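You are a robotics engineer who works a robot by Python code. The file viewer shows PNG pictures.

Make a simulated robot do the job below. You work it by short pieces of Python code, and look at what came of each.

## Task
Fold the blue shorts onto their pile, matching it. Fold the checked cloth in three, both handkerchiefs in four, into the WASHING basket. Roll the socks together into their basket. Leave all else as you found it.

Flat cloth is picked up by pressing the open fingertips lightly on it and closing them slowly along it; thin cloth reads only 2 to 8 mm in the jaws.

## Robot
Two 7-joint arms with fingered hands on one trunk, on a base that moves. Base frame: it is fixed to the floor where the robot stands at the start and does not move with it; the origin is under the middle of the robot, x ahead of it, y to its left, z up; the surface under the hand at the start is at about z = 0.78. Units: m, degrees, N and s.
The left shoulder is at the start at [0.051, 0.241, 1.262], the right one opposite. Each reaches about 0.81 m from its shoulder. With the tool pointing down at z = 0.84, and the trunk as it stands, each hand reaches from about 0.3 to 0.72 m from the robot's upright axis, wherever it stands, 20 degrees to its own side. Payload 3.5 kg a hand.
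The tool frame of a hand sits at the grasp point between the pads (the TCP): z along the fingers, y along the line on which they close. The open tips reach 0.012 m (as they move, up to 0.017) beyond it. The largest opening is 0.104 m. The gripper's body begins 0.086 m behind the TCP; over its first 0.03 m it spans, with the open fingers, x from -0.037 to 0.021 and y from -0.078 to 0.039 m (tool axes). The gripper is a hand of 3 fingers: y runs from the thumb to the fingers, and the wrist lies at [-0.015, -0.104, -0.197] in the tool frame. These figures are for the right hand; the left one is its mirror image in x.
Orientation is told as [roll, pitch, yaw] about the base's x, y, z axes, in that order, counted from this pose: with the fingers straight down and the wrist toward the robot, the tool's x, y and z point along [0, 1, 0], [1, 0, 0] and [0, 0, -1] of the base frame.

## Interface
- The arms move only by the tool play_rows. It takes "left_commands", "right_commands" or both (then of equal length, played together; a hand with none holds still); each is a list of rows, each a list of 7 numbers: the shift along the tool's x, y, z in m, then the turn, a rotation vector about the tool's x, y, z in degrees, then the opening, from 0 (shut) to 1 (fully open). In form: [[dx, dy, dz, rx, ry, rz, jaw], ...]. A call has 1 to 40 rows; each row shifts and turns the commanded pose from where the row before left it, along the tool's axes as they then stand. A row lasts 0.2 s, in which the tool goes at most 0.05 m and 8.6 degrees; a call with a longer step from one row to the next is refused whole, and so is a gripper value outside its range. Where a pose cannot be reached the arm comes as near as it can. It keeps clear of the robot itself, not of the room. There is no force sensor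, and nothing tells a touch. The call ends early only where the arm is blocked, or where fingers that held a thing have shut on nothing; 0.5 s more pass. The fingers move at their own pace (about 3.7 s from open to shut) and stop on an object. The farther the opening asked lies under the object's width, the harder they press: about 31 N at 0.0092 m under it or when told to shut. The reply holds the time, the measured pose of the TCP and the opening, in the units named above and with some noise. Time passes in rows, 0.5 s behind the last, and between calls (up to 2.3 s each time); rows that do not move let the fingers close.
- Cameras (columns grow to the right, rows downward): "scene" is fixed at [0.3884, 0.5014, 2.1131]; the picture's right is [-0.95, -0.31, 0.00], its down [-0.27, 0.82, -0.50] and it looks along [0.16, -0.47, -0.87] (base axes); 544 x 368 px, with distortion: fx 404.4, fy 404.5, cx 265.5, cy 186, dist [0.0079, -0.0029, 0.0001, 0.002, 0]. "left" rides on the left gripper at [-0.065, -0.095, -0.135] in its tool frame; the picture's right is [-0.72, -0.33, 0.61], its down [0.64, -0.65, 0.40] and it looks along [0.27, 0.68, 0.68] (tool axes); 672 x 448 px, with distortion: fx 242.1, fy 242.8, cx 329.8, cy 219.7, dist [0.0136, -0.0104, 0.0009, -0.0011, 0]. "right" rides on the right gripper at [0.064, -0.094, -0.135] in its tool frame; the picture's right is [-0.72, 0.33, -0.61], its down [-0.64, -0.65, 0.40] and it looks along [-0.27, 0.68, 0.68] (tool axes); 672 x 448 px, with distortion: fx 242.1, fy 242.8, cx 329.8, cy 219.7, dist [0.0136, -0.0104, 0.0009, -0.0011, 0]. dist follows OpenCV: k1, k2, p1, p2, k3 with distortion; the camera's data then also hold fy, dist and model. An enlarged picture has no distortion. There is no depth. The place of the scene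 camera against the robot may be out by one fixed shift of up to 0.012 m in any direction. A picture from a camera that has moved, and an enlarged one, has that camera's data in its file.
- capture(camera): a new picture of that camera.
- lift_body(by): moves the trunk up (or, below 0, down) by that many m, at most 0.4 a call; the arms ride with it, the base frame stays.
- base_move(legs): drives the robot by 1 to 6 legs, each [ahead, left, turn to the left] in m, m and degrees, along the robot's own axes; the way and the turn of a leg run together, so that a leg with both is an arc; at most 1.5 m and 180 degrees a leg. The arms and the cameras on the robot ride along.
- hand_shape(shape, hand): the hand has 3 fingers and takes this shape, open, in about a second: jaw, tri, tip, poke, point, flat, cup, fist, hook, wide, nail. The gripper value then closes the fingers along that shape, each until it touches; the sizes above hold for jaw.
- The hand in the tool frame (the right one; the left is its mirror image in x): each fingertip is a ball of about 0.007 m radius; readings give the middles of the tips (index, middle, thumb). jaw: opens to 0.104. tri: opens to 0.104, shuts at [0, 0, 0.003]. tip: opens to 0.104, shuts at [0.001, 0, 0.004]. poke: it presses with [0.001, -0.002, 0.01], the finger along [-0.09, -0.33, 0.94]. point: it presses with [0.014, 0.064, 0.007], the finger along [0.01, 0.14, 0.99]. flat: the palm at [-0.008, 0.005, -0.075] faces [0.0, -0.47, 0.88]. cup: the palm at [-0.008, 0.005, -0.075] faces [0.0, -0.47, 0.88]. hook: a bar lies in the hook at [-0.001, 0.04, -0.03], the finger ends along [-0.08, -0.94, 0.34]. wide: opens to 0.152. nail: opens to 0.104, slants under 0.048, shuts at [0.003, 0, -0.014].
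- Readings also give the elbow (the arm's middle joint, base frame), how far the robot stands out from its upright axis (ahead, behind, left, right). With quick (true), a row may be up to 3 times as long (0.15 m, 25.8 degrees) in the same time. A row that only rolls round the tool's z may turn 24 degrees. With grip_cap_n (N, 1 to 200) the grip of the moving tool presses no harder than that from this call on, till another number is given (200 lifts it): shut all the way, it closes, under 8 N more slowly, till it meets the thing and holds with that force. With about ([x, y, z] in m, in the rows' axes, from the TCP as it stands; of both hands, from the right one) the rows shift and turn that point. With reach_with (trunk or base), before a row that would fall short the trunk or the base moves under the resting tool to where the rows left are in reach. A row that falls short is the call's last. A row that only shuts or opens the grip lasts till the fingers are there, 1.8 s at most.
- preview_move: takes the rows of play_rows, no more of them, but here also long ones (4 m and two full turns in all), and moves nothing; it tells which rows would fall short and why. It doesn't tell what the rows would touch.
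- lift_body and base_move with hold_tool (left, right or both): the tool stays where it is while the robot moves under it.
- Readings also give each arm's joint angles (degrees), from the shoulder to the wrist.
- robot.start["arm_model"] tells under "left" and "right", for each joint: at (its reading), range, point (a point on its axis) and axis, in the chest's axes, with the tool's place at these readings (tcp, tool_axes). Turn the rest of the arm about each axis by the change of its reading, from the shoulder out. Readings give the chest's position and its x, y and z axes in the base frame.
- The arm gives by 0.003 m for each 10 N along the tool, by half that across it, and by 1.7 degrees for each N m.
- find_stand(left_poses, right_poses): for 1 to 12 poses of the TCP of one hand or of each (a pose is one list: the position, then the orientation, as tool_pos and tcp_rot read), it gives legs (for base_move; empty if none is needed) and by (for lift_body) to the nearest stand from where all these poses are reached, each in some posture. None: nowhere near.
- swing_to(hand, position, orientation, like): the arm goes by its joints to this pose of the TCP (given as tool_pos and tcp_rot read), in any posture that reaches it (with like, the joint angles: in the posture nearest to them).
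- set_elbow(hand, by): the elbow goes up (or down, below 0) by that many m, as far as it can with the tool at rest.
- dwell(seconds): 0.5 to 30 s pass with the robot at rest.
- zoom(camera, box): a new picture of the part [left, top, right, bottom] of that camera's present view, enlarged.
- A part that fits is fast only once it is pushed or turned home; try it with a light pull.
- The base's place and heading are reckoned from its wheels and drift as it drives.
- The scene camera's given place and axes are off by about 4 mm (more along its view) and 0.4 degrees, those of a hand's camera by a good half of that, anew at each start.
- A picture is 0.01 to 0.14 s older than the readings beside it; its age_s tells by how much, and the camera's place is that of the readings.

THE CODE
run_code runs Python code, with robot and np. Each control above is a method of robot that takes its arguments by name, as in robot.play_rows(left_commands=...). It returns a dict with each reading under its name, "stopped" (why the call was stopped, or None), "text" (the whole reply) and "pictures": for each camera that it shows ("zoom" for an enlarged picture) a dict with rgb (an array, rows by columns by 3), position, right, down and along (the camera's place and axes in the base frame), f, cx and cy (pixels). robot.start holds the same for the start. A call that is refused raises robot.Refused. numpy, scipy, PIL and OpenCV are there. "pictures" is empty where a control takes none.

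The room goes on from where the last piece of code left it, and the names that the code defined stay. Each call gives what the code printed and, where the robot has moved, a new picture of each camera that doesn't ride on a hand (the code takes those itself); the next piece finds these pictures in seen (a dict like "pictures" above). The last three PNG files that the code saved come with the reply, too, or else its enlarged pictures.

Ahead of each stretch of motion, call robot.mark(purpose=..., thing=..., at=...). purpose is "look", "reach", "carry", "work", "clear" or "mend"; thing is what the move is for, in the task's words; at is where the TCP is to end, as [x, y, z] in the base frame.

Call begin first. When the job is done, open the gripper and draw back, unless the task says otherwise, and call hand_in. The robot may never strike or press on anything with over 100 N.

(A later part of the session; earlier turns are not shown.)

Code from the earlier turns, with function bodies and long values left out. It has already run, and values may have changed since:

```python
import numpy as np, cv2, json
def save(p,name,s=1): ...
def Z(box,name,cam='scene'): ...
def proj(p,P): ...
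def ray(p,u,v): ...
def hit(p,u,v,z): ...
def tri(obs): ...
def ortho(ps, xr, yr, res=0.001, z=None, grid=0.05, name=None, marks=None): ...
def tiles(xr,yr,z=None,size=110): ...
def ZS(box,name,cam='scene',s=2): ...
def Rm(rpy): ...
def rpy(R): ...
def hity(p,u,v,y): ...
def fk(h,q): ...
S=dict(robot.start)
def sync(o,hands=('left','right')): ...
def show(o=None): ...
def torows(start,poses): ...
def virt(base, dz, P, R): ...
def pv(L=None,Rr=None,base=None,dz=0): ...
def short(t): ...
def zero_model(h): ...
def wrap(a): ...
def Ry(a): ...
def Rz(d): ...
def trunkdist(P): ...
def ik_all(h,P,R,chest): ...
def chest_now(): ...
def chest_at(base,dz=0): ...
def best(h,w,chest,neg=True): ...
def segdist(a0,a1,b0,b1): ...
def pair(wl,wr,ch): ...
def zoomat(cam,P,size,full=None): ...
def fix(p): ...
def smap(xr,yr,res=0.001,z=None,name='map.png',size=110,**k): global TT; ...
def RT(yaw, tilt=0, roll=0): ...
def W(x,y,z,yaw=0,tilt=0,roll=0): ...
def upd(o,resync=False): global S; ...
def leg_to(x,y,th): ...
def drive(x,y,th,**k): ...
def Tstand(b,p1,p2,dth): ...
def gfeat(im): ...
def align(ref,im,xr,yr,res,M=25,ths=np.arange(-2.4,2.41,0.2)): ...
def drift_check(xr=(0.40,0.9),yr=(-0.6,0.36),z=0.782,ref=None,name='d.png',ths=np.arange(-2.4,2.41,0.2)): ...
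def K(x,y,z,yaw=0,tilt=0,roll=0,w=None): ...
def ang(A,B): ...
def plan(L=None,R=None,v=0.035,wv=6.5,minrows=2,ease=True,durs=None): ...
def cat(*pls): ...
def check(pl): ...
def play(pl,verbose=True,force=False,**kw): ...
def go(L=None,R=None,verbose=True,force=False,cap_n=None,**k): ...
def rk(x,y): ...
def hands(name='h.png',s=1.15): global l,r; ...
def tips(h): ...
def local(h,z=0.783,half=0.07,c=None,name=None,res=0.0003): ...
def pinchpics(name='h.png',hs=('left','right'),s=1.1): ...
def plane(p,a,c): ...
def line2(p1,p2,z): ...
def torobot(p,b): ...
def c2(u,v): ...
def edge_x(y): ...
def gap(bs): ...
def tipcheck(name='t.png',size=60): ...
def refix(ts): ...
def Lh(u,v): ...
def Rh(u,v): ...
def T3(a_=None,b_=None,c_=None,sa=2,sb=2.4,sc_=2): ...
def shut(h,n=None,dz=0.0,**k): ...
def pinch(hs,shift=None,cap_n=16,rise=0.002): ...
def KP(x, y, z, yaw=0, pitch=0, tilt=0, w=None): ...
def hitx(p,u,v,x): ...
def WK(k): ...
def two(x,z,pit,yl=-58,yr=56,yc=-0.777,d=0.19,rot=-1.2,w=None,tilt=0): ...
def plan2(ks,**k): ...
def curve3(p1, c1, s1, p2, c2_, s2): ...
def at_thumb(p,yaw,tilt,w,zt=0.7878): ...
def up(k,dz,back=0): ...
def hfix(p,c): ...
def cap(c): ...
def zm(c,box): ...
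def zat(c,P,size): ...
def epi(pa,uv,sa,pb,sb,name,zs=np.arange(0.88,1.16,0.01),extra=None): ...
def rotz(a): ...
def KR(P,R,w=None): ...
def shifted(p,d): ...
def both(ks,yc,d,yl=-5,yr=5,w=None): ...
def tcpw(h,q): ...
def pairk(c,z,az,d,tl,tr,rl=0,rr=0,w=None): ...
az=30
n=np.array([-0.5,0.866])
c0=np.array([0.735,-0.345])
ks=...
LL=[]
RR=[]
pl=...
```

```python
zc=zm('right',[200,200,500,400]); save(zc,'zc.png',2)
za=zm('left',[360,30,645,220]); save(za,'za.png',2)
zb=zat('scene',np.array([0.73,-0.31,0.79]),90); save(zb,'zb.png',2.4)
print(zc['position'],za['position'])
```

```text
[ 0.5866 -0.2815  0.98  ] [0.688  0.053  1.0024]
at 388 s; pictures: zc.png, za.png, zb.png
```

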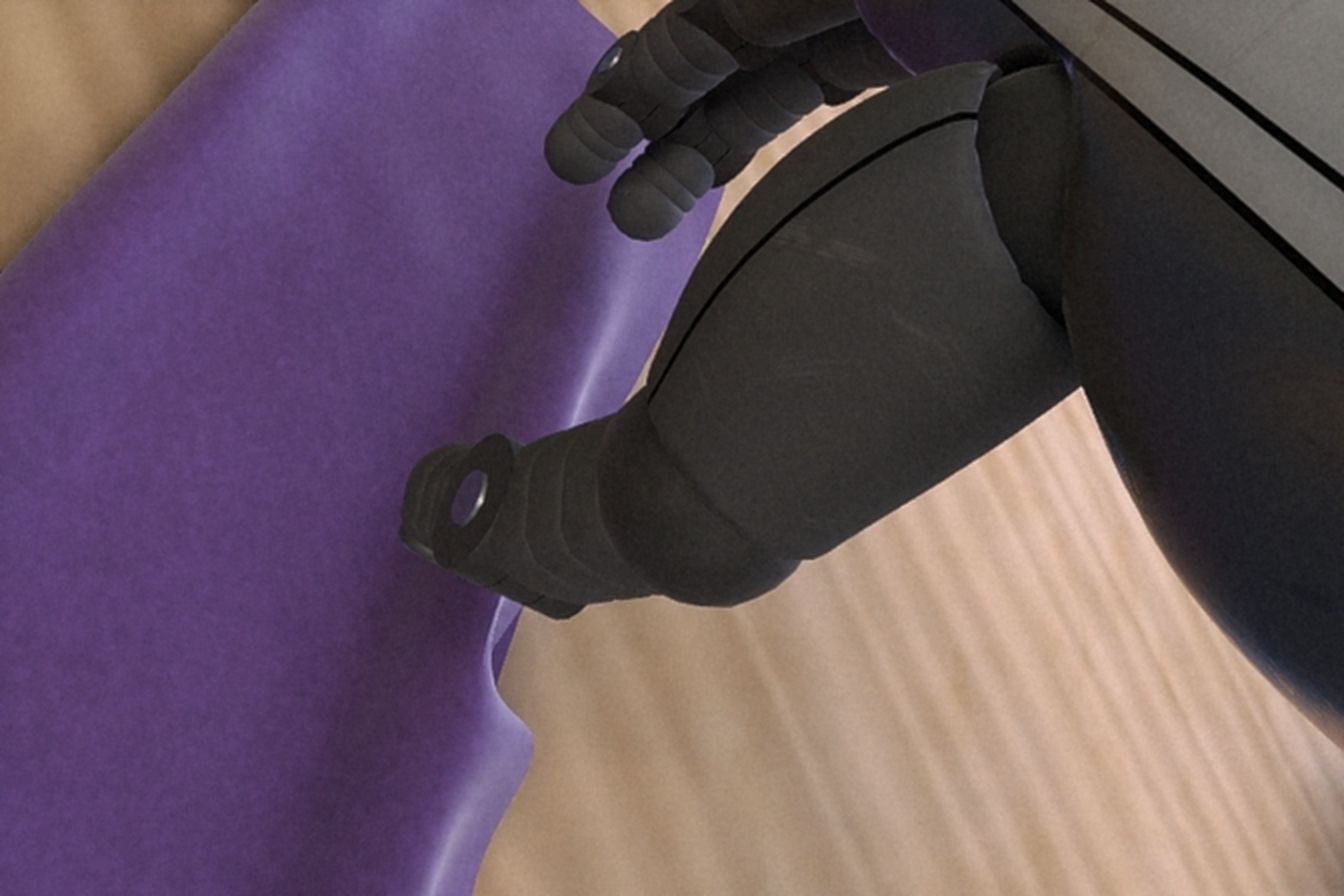

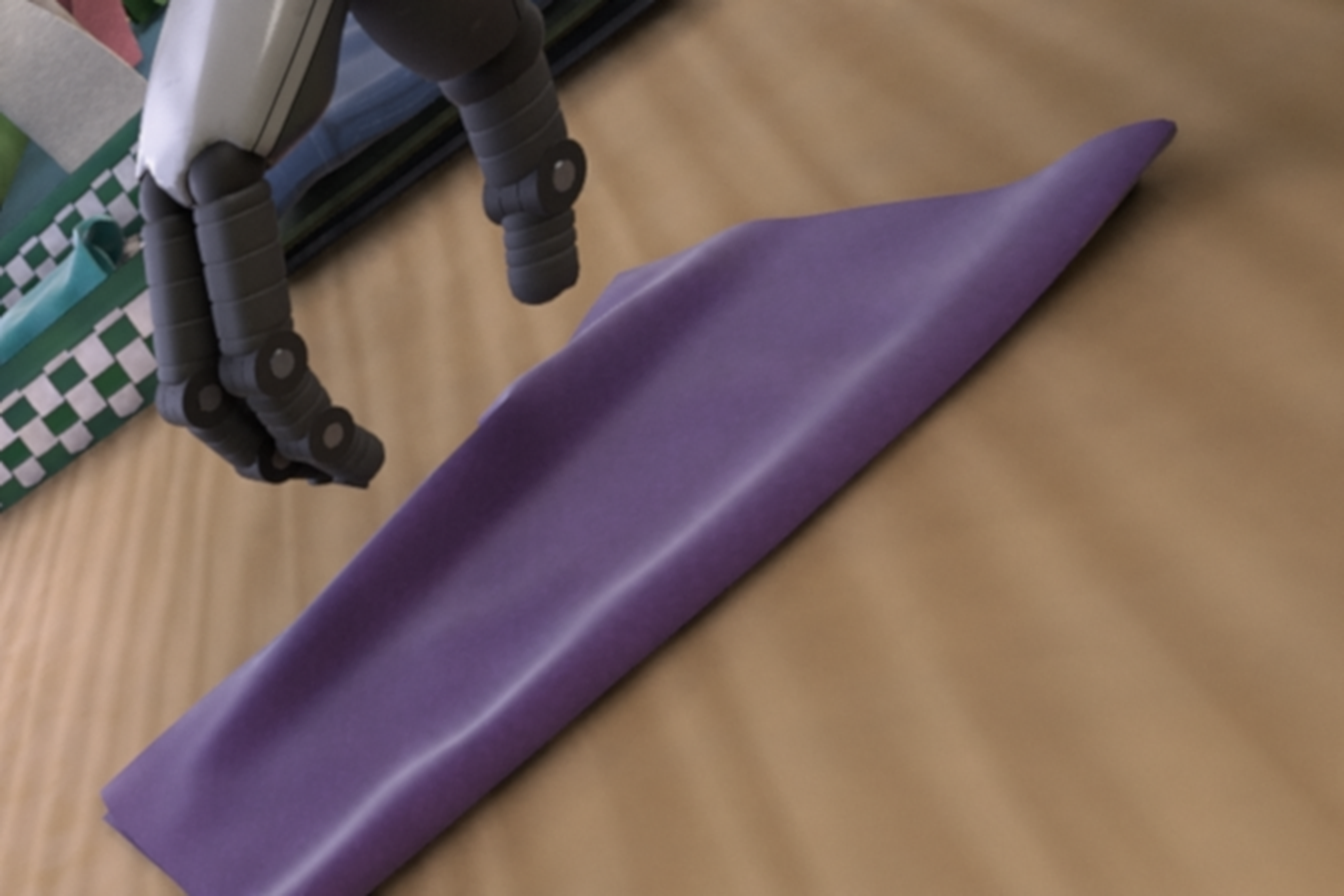

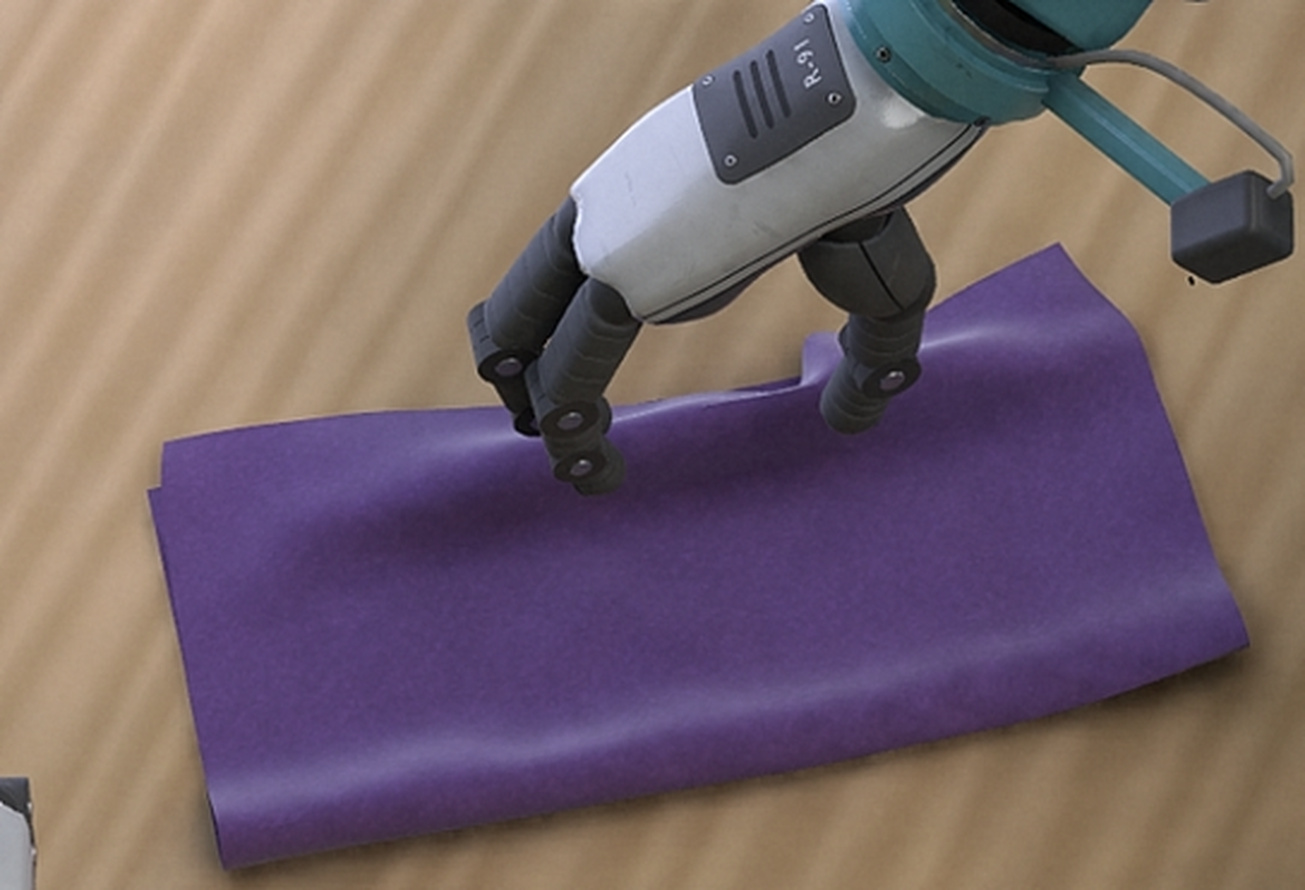

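```python
u=np.array([0.866,0.5]); n=np.array([-0.5,0.866]); o0=np.array([0.628,-0.394])
def un(P): return np.round([ (P[:2]-o0)@u,(P[:2]-o0)@n,P[2]],3)
for nm,a,b in [('near top',(620,273),(1059,243)),('far top',(103,795),(164,442)),('far bot',(106,818),(148,490)),('near crest',(755,221),(1135,328)),('near fold',(1175,127),(1248,643))]:
    P,e=T3(a,b,None); print(nm,np.round(P,3),un(P),e)
P,e=T3(None,(803,340),(532,740)); print('kink',un(P),e)
P,e=T3(None,(800,385),(492,655)); print('kink2',un(P),e)
print('fold far',un(hit(zb,224/2.4,868/2.4,0.785)),'fold mid',un(hit(zb,750/2.4,780/2.4,0.785)))
print('bottom edge at kink',un(hit(zb,790/2.4,377/2.4,0.782)),un(hit(zc,505/2,665/2,0.782)))
```

```text
near top [ 0.654 -0.412  0.784] [ 0.014 -0.029  0.784] [0.7 0.7]
far top [ 0.866 -0.275  0.778] [ 0.266 -0.016  0.778] [0.6 0.6]
far bot [ 0.863 -0.259  0.78 ] [ 0.271 -0.     0.78 ] [1. 1.]
near crest [ 0.623 -0.389  0.786] [-0.002  0.007  0.786] [2.9 2.9]
near fold [ 0.565 -0.298  0.794] [-0.007  0.115  0.794] [0.7 0.7]
kink [ 0.09  -0.007  0.789] [0.3 0.3]
kink2 [0.095 0.013 0.798] [0.1 0.1]
fold far [0.268 0.124 0.785] fold mid [0.129 0.124 0.785]
bottom edge at kink [ 0.095 -0.001  0.782] [ 0.101 -0.     0.782]
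at 388 s; pictures: none, as the robot has not moved
```

```python
for nm,p,pts,s in (('scene',zb,[(400,411),(500,408),(650,400),(750,388)],2.4),('left',za,[(275,640),(350,560),(420,490),(480,425),(520,378)],2)):
    for a,b in pts:
        print(nm,[tuple(un(hit(p,a/s,b/s,z))) for z in (0.795,0.80,0.805)])
```

```text
scene [(np.float64(0.202), np.float64(-0.002), np.float64(0.795)), (np.float64(0.202), np.float64(0.002), np.float64(0.8)), (np.float64(0.202), np.float64(0.005), np.float64(0.805))]
scene [(np.float64(0.175), np.float64(0.002), np.float64(0.795)), (np.float64(0.175), np.float64(0.006), np.float64(0.8)), (np.float64(0.176), np.float64(0.009), np.float64(0.805))]
scene [(np.float64(0.135), np.float64(0.008), np.float64(0.795)), (np.float64(0.135), np.float64(0.011), np.float64(0.8)), (np.float64(0.136), np.float64(0.015), np.float64(0.805))]
scene [(np.float64(0.108), np.float64(0.009), np.float64(0.795)), (np.float64(0.108), np.float64(0.013), np.float64(0.8)), (np.float64(0.109), np.float64(0.016), np.float64(0.805))]
left [(np.float64(0.188), np.float64(0.014), np.float64(0.795)), (np.float64(0.191), np.float64(0.023), np.float64(0.8)), (np.float64(0.193), np.float64(0.031), np.float64(0.805))]
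left [(np.float64(0.152), np.float64(0.009), np.float64(0.795)), (np.float64(0.155), np.float64(0.018), np.float64(0.8)), (np.float64(0.158), np.float64(0.026), np.float64(0.805))]
left [(np.float64(0.121), np.float64(0.007), np.float64(0.795)), (np.float64(0.125), np.float64(0.015), np.float64(0.8)), (np.float64(0.128), np.float64(0.024), np.float64(0.805))]
left [(np.float64(0.093), np.float64(0.002), np.float64(0.795)), (np.float64(0.097), np.float64(0.011), np.float64(0.8)), (np.float64(0.101), np.float64(0.02), np.float64(0.805))]
left [(np.float64(0.072), np.float64(-0.002), np.float64(0.795)), (np.float64(0.077), np.float64(0.006), np.float64(0.8)), (np.float64(0.082), np.float64(0.015), np.float64(0.805))]
at 388 s; pictures: none, as the robot has not moved
```

```python
def UN(a,b): return o0+u*a+n*b
robot.mark(purpose='work',thing='purple handkerchief: smooth the open edge',at=[*UN(0.134,0.07),0.796])
pl=plan(R=[K(*UN(0.134,-0.012),0.825,30,1),K(*UN(0.134,-0.016),0.803,30,1),K(*UN(0.134,0.02),0.7995,30,1),K(*UN(0.134,0.072),0.7965,30,1)],durs=[4,2,4,5])
print(check(pl))
play(pl)
zc=zm('right',[100,150,547,448]); save(zc,'zc.png',1.6)
za=zm('left',[360,30,645,220]); save(za,'za.png',1.6)
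smap((0.50,0.92),(-0.46,-0.08),0.0004,0.784,'map.png')
```

```text
(17, 'every row is in reach')
t 391.6 base [0.2128, -0.3637, -1.2] chest [0.2852, -0.3644, 1.1237]
left [0.7998, -0.0402, 0.9016] [-0.2, -18.0, -64.8] w 0.04 err [-0.2 -0.2  1.6] q [77.8, 63.2, -66.1, 73.4, 129.3, -62.0, -69.0] el [0.467, 0.129, 1.066]
right [0.7069, -0.2661, 0.7966] [0.0, -0.9, 30.3] w 0.0522 err [-1.1 -1.5  0.1] q [87.6, 4.4, -98.7, 93.2, 39.5, -64.6, 70.2] el [0.592, -0.607, 1.042]
at 392 s; pictures: scene, zc.png, za.png, map.png
```

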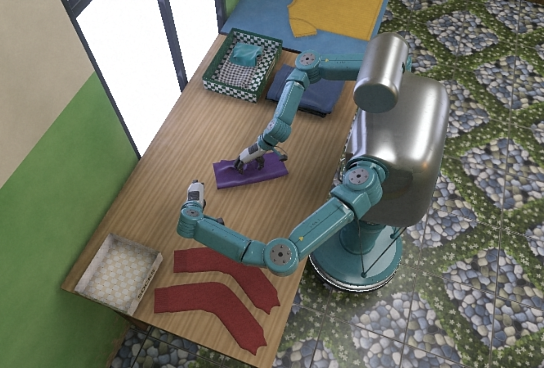

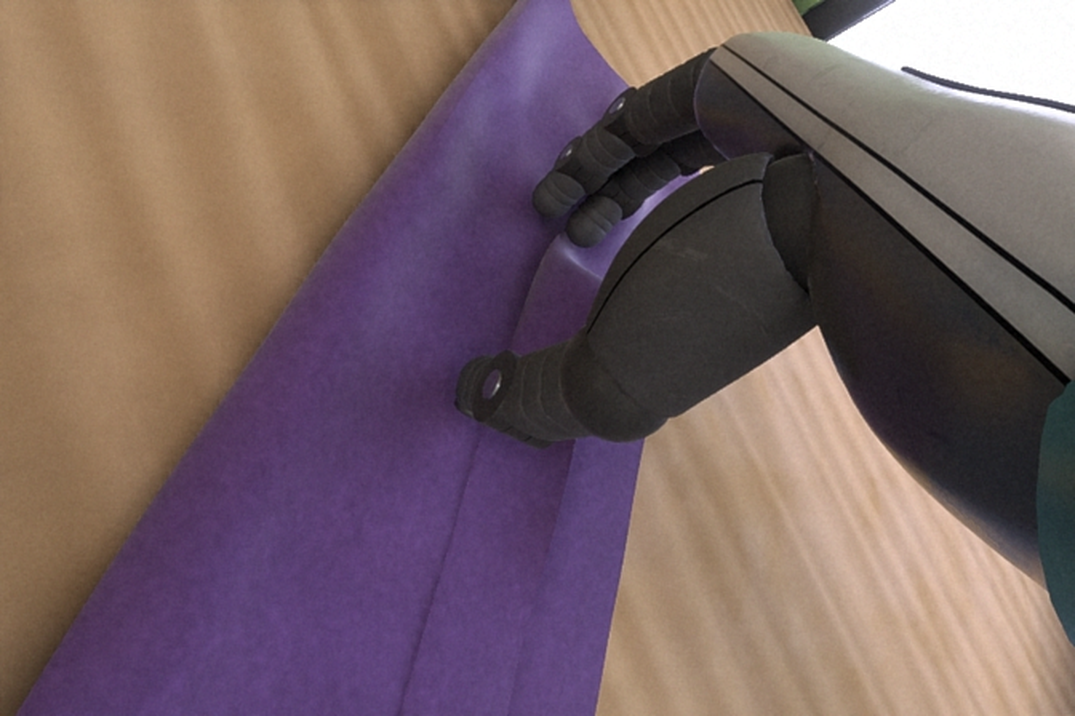

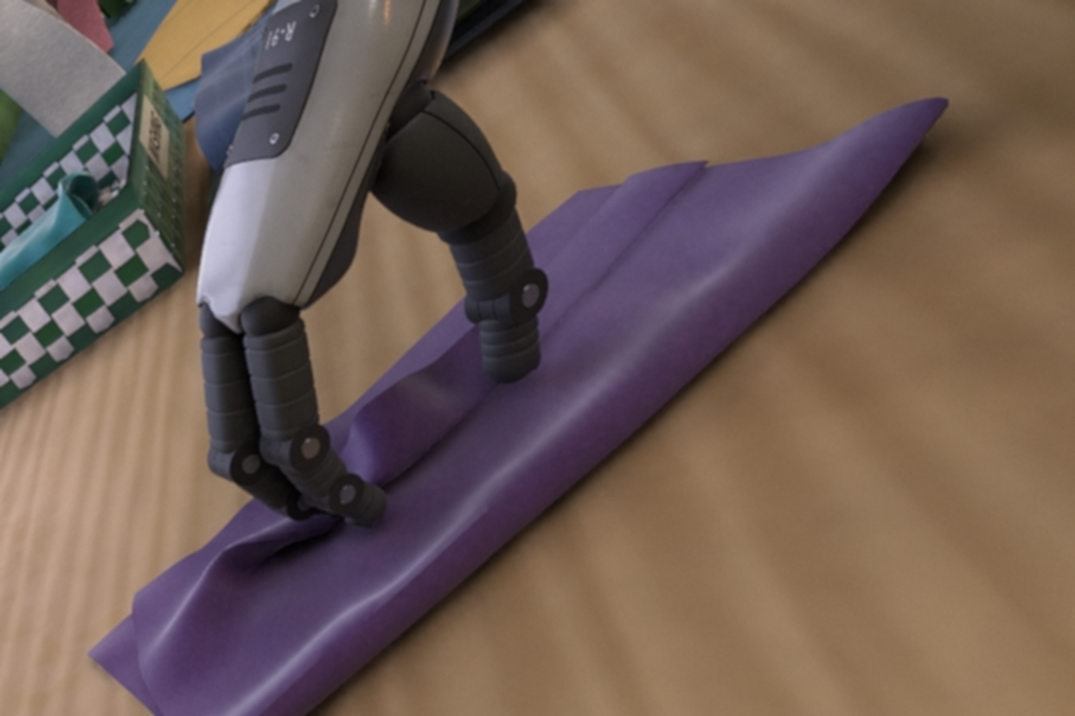

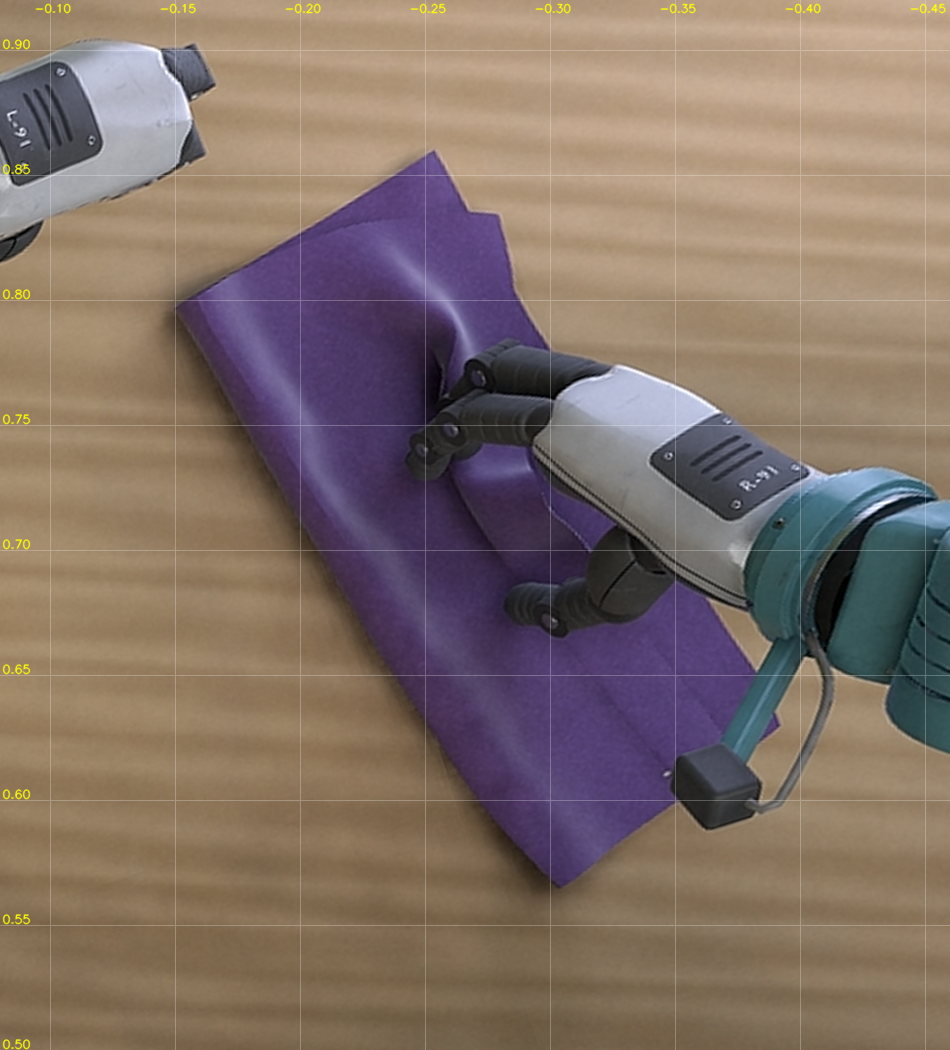

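```python
robot.mark(purpose='mend',thing='purple handkerchief: smooth the pleat out',at=[*UN(0.12,-0.04),0.795])
pl=plan(R=[K(*UN(0.128,0.088),0.7975,30,1),K(*UN(0.122,0.075),0.795,30,1),K(*UN(0.118,0.015),0.795,30,1)],durs=[3,2,6])
play(pl)
zc=zm('right',[100,150,547,448]); save(zc,'zc.png',1.6)
za=zm('left',[360,30,645,220]); save(za,'za.png',1.6)
smap((0.50,0.92),(-0.46,-0.08),0.0004,0.784,'map.png')
```

```text
t 394.7 base [0.2128, -0.3637, -1.2] chest [0.2857, -0.3644, 1.1226]
left [0.7998, -0.0402, 0.9016] [-0.2, -18.0, -64.9] w 0.04 err [-0.2 -0.2  1.6] q [77.9, 63.3, -66.0, 73.6, 129.2, -62.0, -68.8] el [0.467, 0.13, 1.065]
right [0.7221, -0.3232, 0.7959] [0.0, -0.8, 30.3] w 0.0522 err [-0.6 -1.2  0.9] q [89.6, 14.5, -100.1, 99.3, 40.5, -60.8, 68.2] el [0.59, -0.66, 1.05]
at 395 s; pictures: scene, zc.png, za.png, map.png
```

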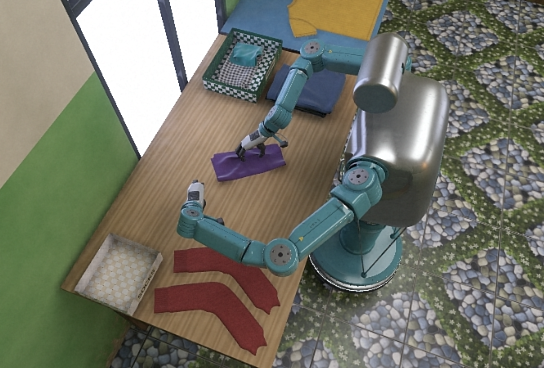

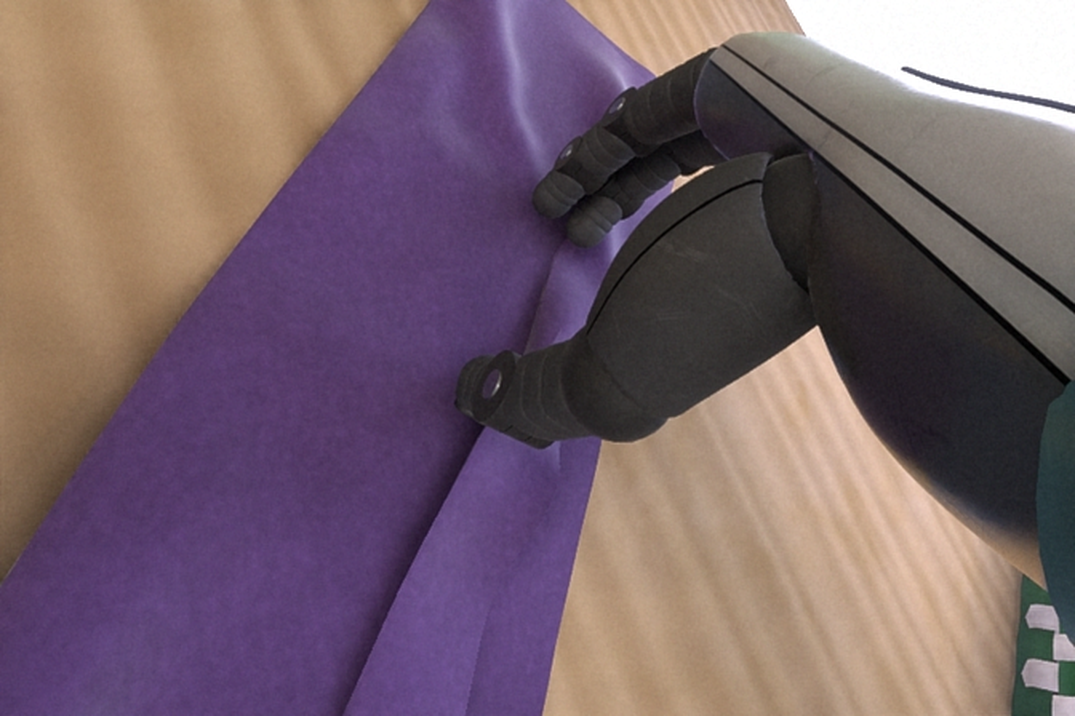

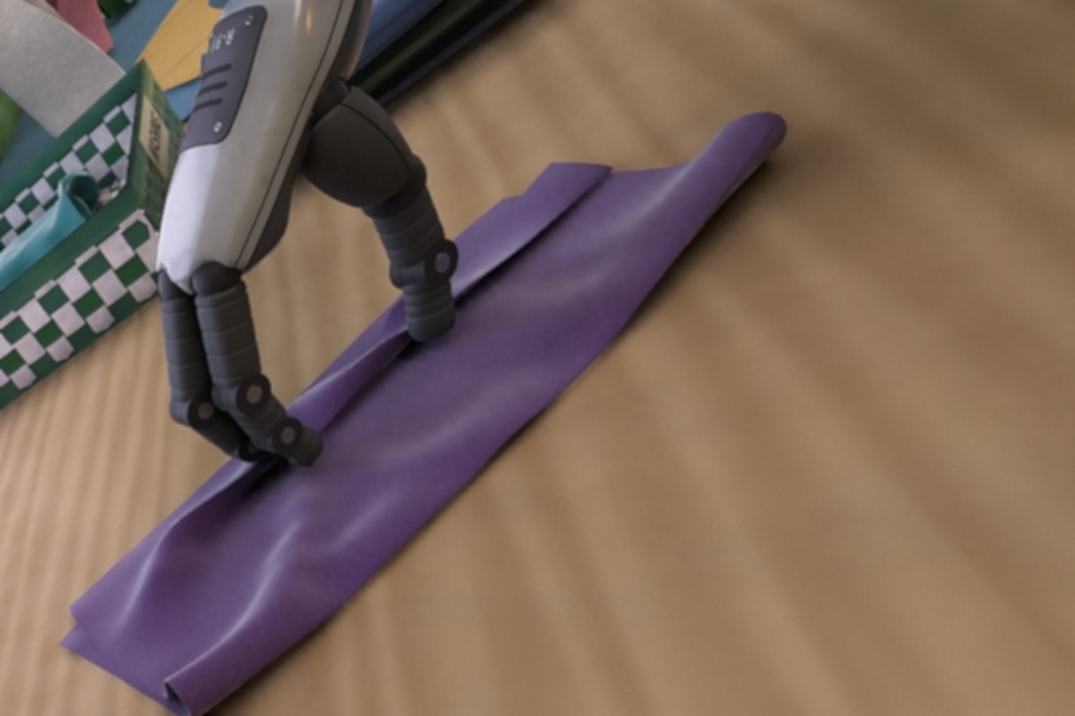

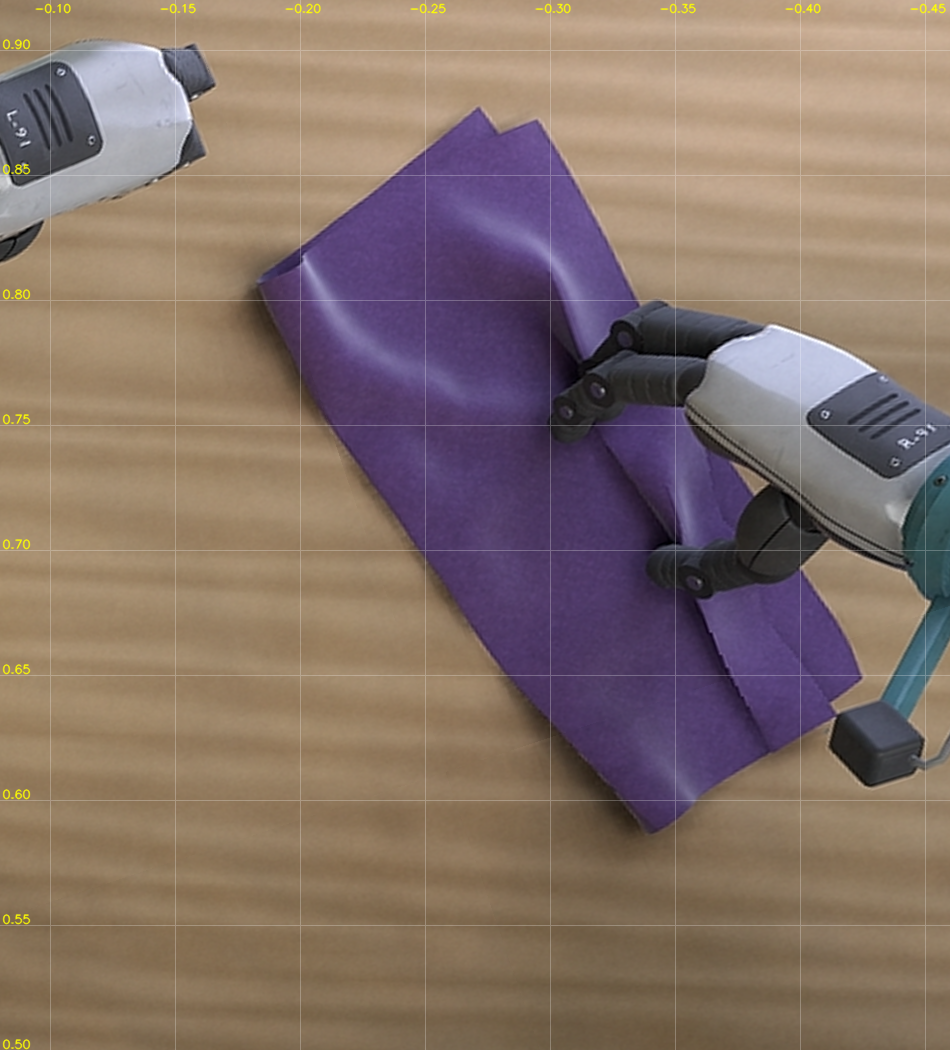

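```python
sync(S,('left',))
robot.mark(purpose='mend',thing='purple handkerchief: pin it and smooth the pleat out',at=[*UN(0.118,0.060),0.796])
pl=plan(L=[K(*UN(0.135,0.11),0.85,-60,30,w=0.012),K(*UN(0.118,0.060),0.815,-60,30,w=0.006),K(*UN(0.118,0.060),0.7962,-60,30,w=0.006)],durs=[6,3,3])
print(check(pl))
play(pl)
print(tips('left'))
pl=plan(R=[K(*UN(0.118,-0.045),0.7945,30,1)],durs=[7])
play(pl)
zc=zm('right',[100,150,547,448]); save(zc,'zc.png',1.6)
za=zm('left',[250,60,640,320]); save(za,'za.png',1.6)
smap((0.50,0.92),(-0.50,-0.12),0.0004,0.784,'map.png')
```

```text
(14, 'every row is in reach')
t 397.8 base [0.2128, -0.3637, -1.2] chest [0.2852, -0.3644, 1.1238]
left [0.7001, -0.2829, 0.7944] [0.4, -29.9, -60.4] w 0.0061 err [-0.1  0.1 -1.8] q [59.1, 55.7, -79.0, 112.3, 61.9, -9.6, -3.9] el [0.461, 0.106, 0.993]
right [0.722, -0.3233, 0.7956] [0.0, -0.9, 30.3] w 0.0522 err [-0.7 -1.3  0.6] q [89.4, 14.4, -100.2, 99.1, 40.4, -60.6, 68.2] el [0.589, -0.66, 1.051]
[[ 0.6992 -0.2936  0.7966]
 [ 0.7135 -0.2856  0.796 ]
 [ 0.6976 -0.2785  0.7886]]
t 400.2 base [0.2128, -0.3636, -1.2] chest [0.285, -0.3645, 1.1238]
left [0.7004, -0.2838, 0.7979] [0.5, -30.2, -60.4] w 0.0067 err [ 0.2 -0.8  1.7] q [59.2, 55.8, -78.8, 112.6, 61.9, -9.7, -3.8] el [0.462, 0.106, 0.994]
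right [0.7521, -0.3755, 0.7947] [0.0, -0.8, 30.3] w 0.0528 err [-0.6 -1.5  0.2] q [89.9, 22.4, -99.8, 98.5, 43.6, -54.7, 60.8] el [0.58, -0.7, 1.056]
at 400 s; pictures: scene, zc.png, za.png, map.png
```

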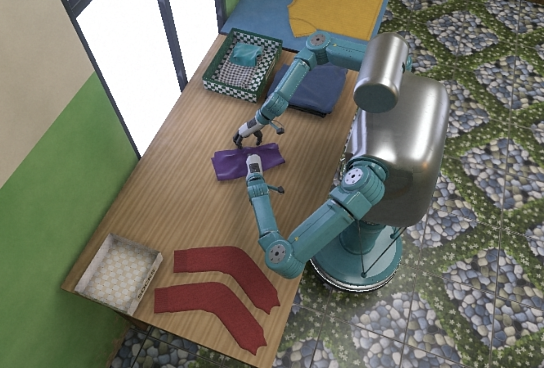

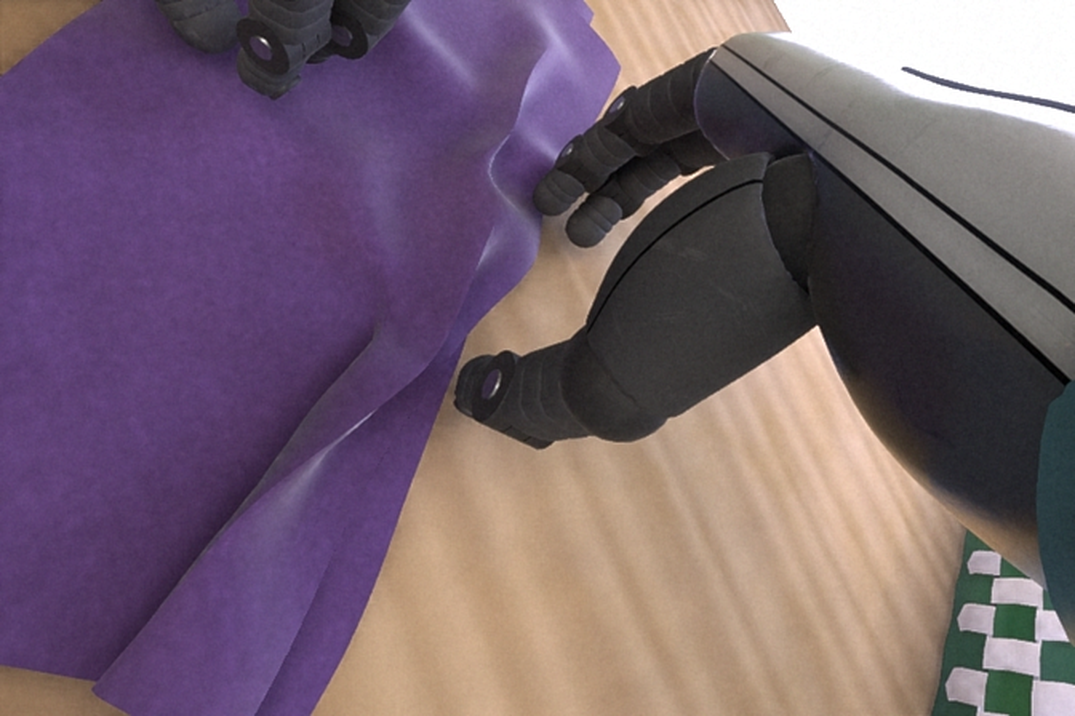

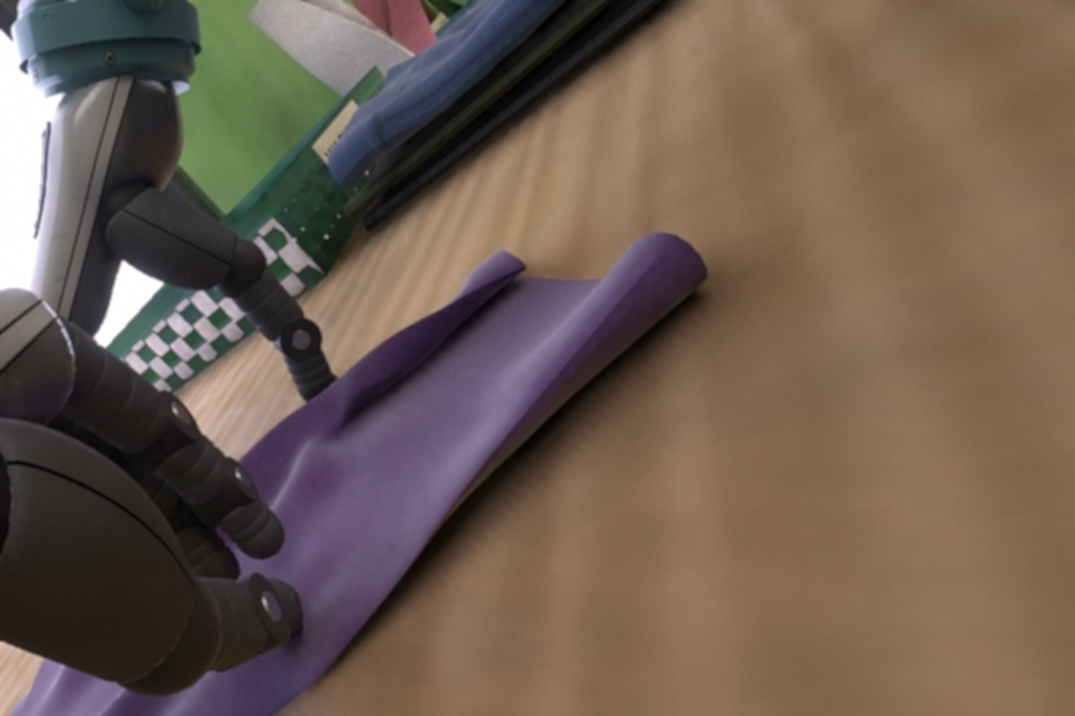

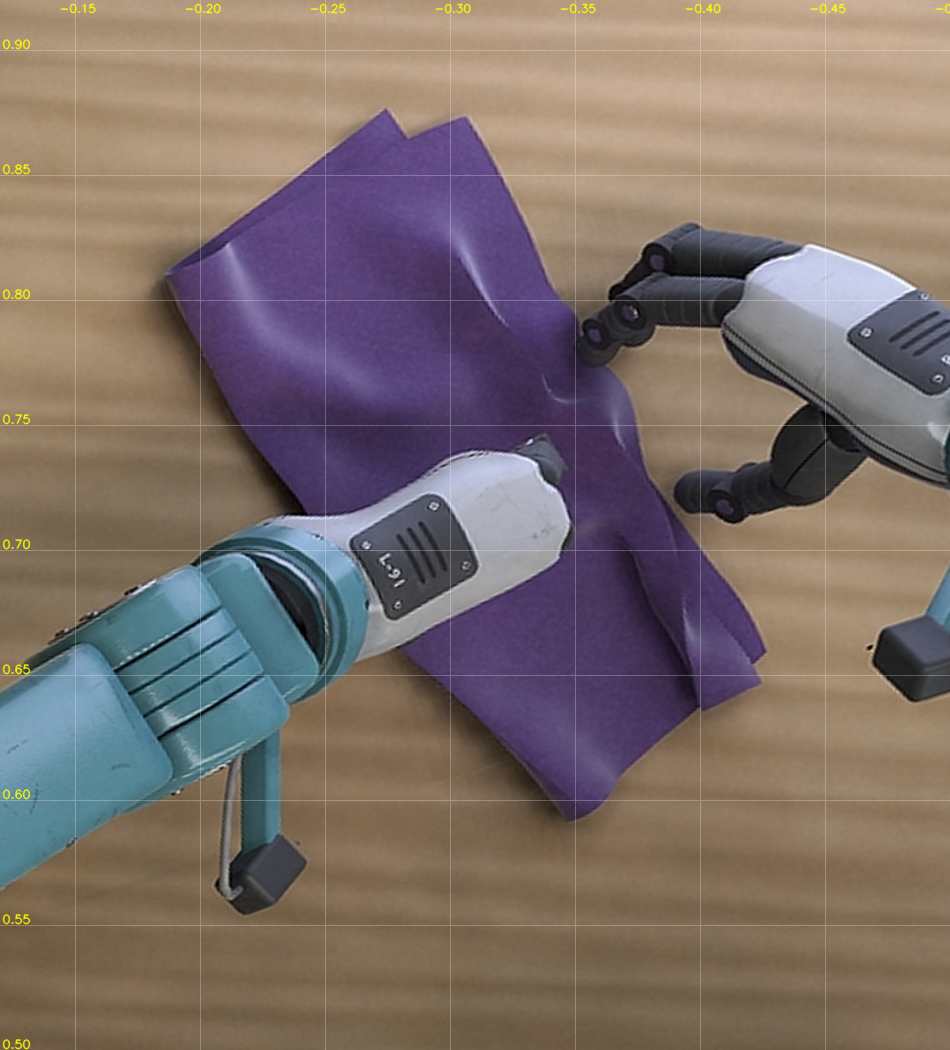

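```python
zb=zat('scene',np.array([0.66,-0.385,0.79]),45); save(zb,'zb.png',2.4)
zc=zm('right',[60,290,297,448]); save(zc,'zc.png',2)
za=zm('left',[340,120,500,227]); save(za,'za.png',2)
```

```text
at 400 s; pictures: zb.png, zc.png, za.png
```

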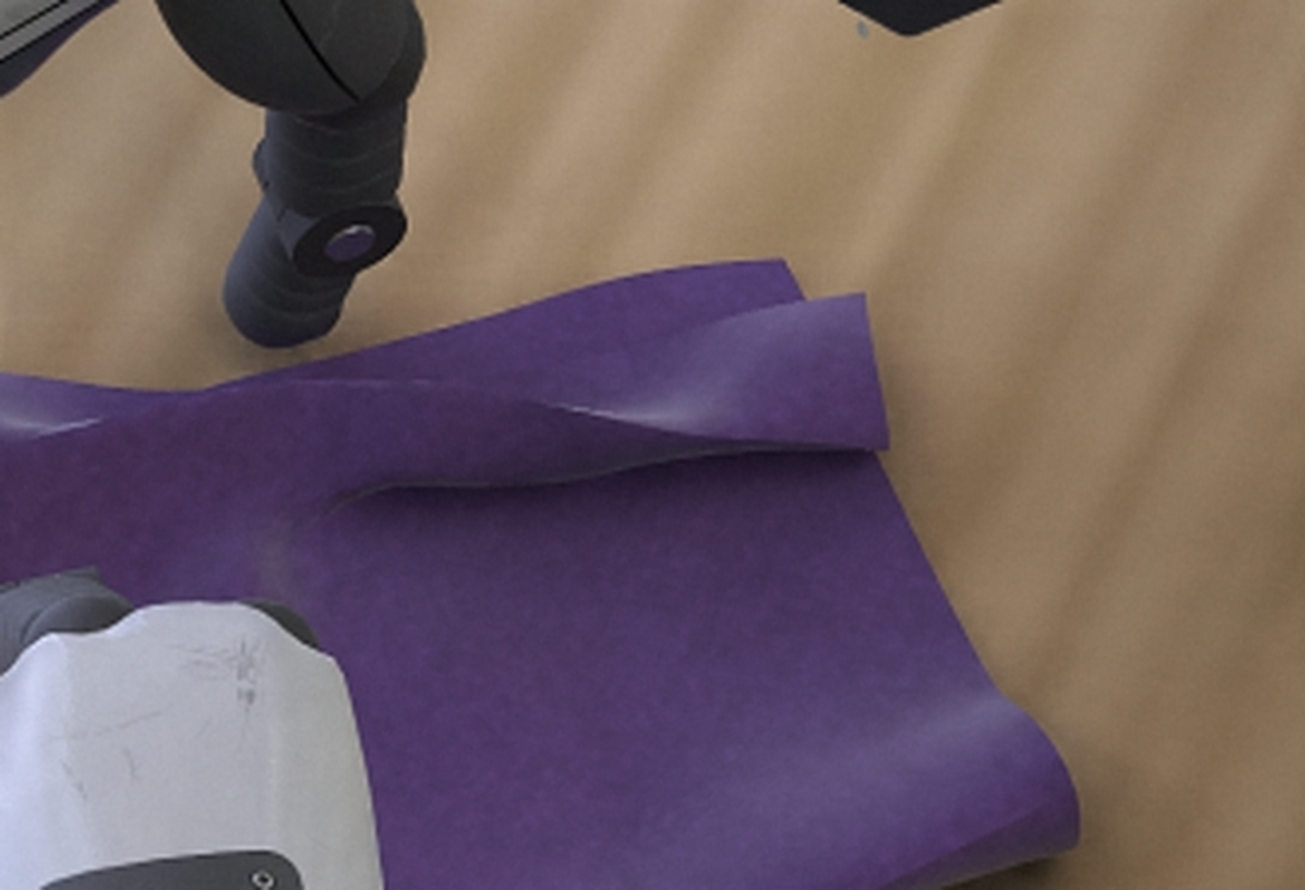

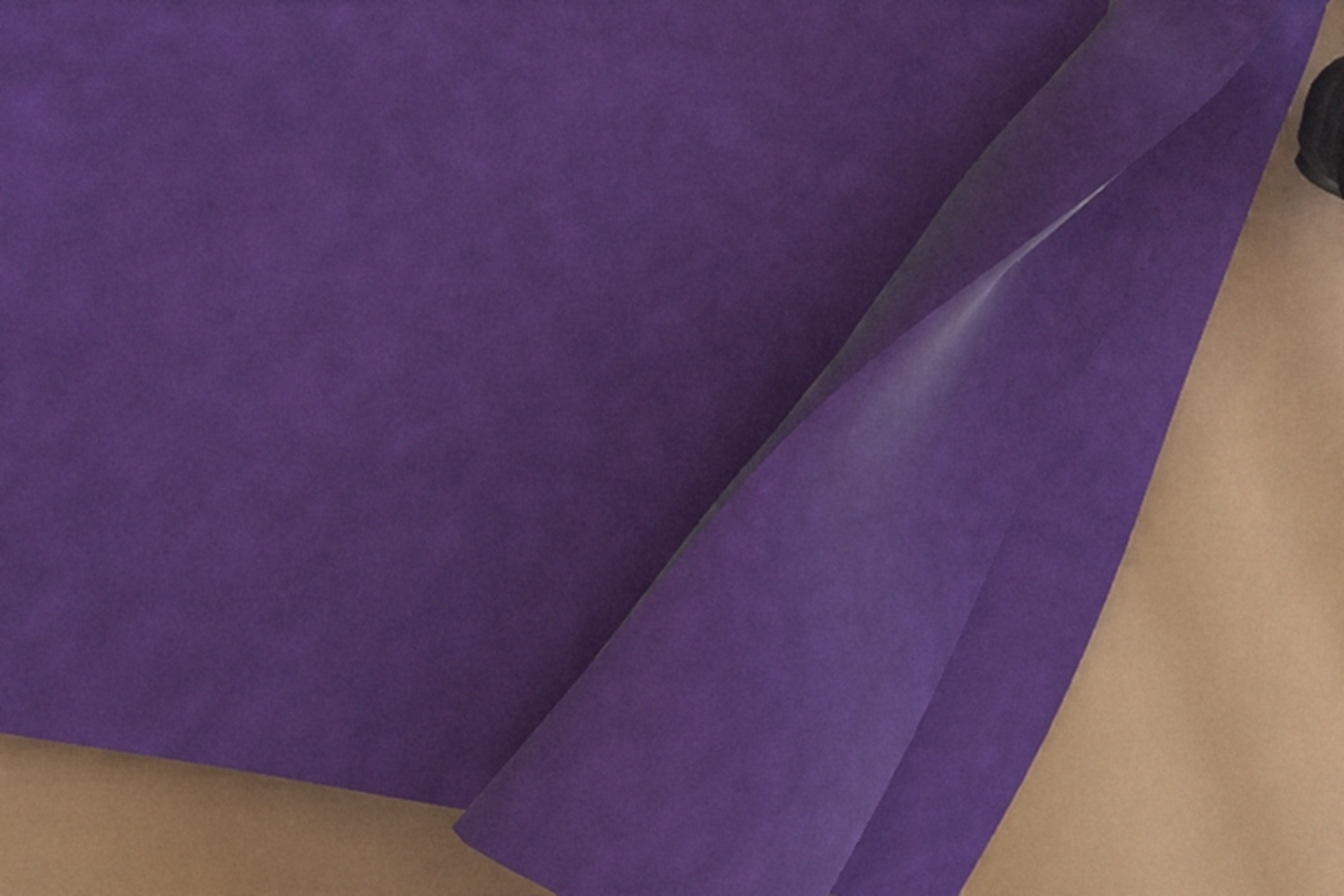

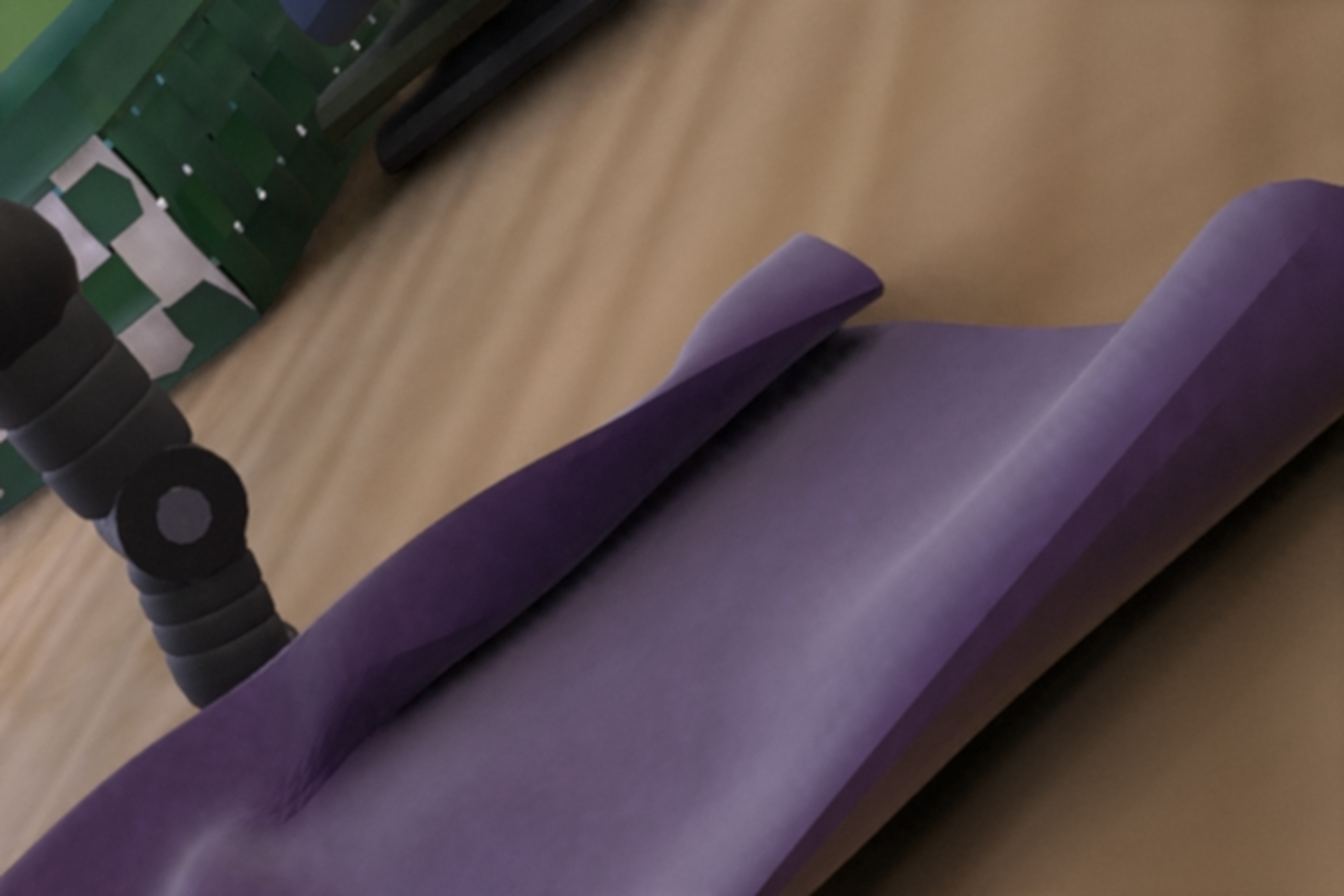

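```python
robot.mark(purpose='mend',thing='purple handkerchief: take the fold at both ends',at=[0.625,-0.335,0.80])
pl=plan(L=[K(*UN(0.125,0.075),0.83,-60,27,w=0.012),K(0.79,-0.20,0.85,-62,3,w=0.034)],R=[K(0.735,-0.385,0.84,50,2,w=0.046),K(0.62,-0.345,0.85,126,3,w=0.034)])
print(check(pl))
play(pl)
zc=zm('right',[130,190,517,448]); save(zc,'zc.png',2)
za=zm('left',[220,190,607,448]); save(za,'za.png',2)
zb=zat('scene',np.array([0.72,-0.29,0.79]),100); save(zb,'zb.png',2.4)
```

```text
(17, 'every row is in reach')
t 404.1 base [0.2128, -0.3636, -1.2] chest [0.2851, -0.3645, 1.124]
left [0.7895, -0.2, 0.8501] [0.2, -3.0, -61.9] w 0.0336 err [-0.5  0.   0.1] q [84.9, 48.7, -80.4, 91.5, 94.1, -49.7, -24.5] el [0.527, 0.079, 1.061]
right [0.6196, -0.3464, 0.8511] [0.1, -2.9, 126.0] w 0.0348 err [-0.4 -1.4  1.1] q [92.1, 19.3, -92.0, 92.2, 116.1, -64.0, -63.6] el [0.587, -0.685, 1.07]
at 404 s; pictures: scene, zc.png, za.png, zb.png
```

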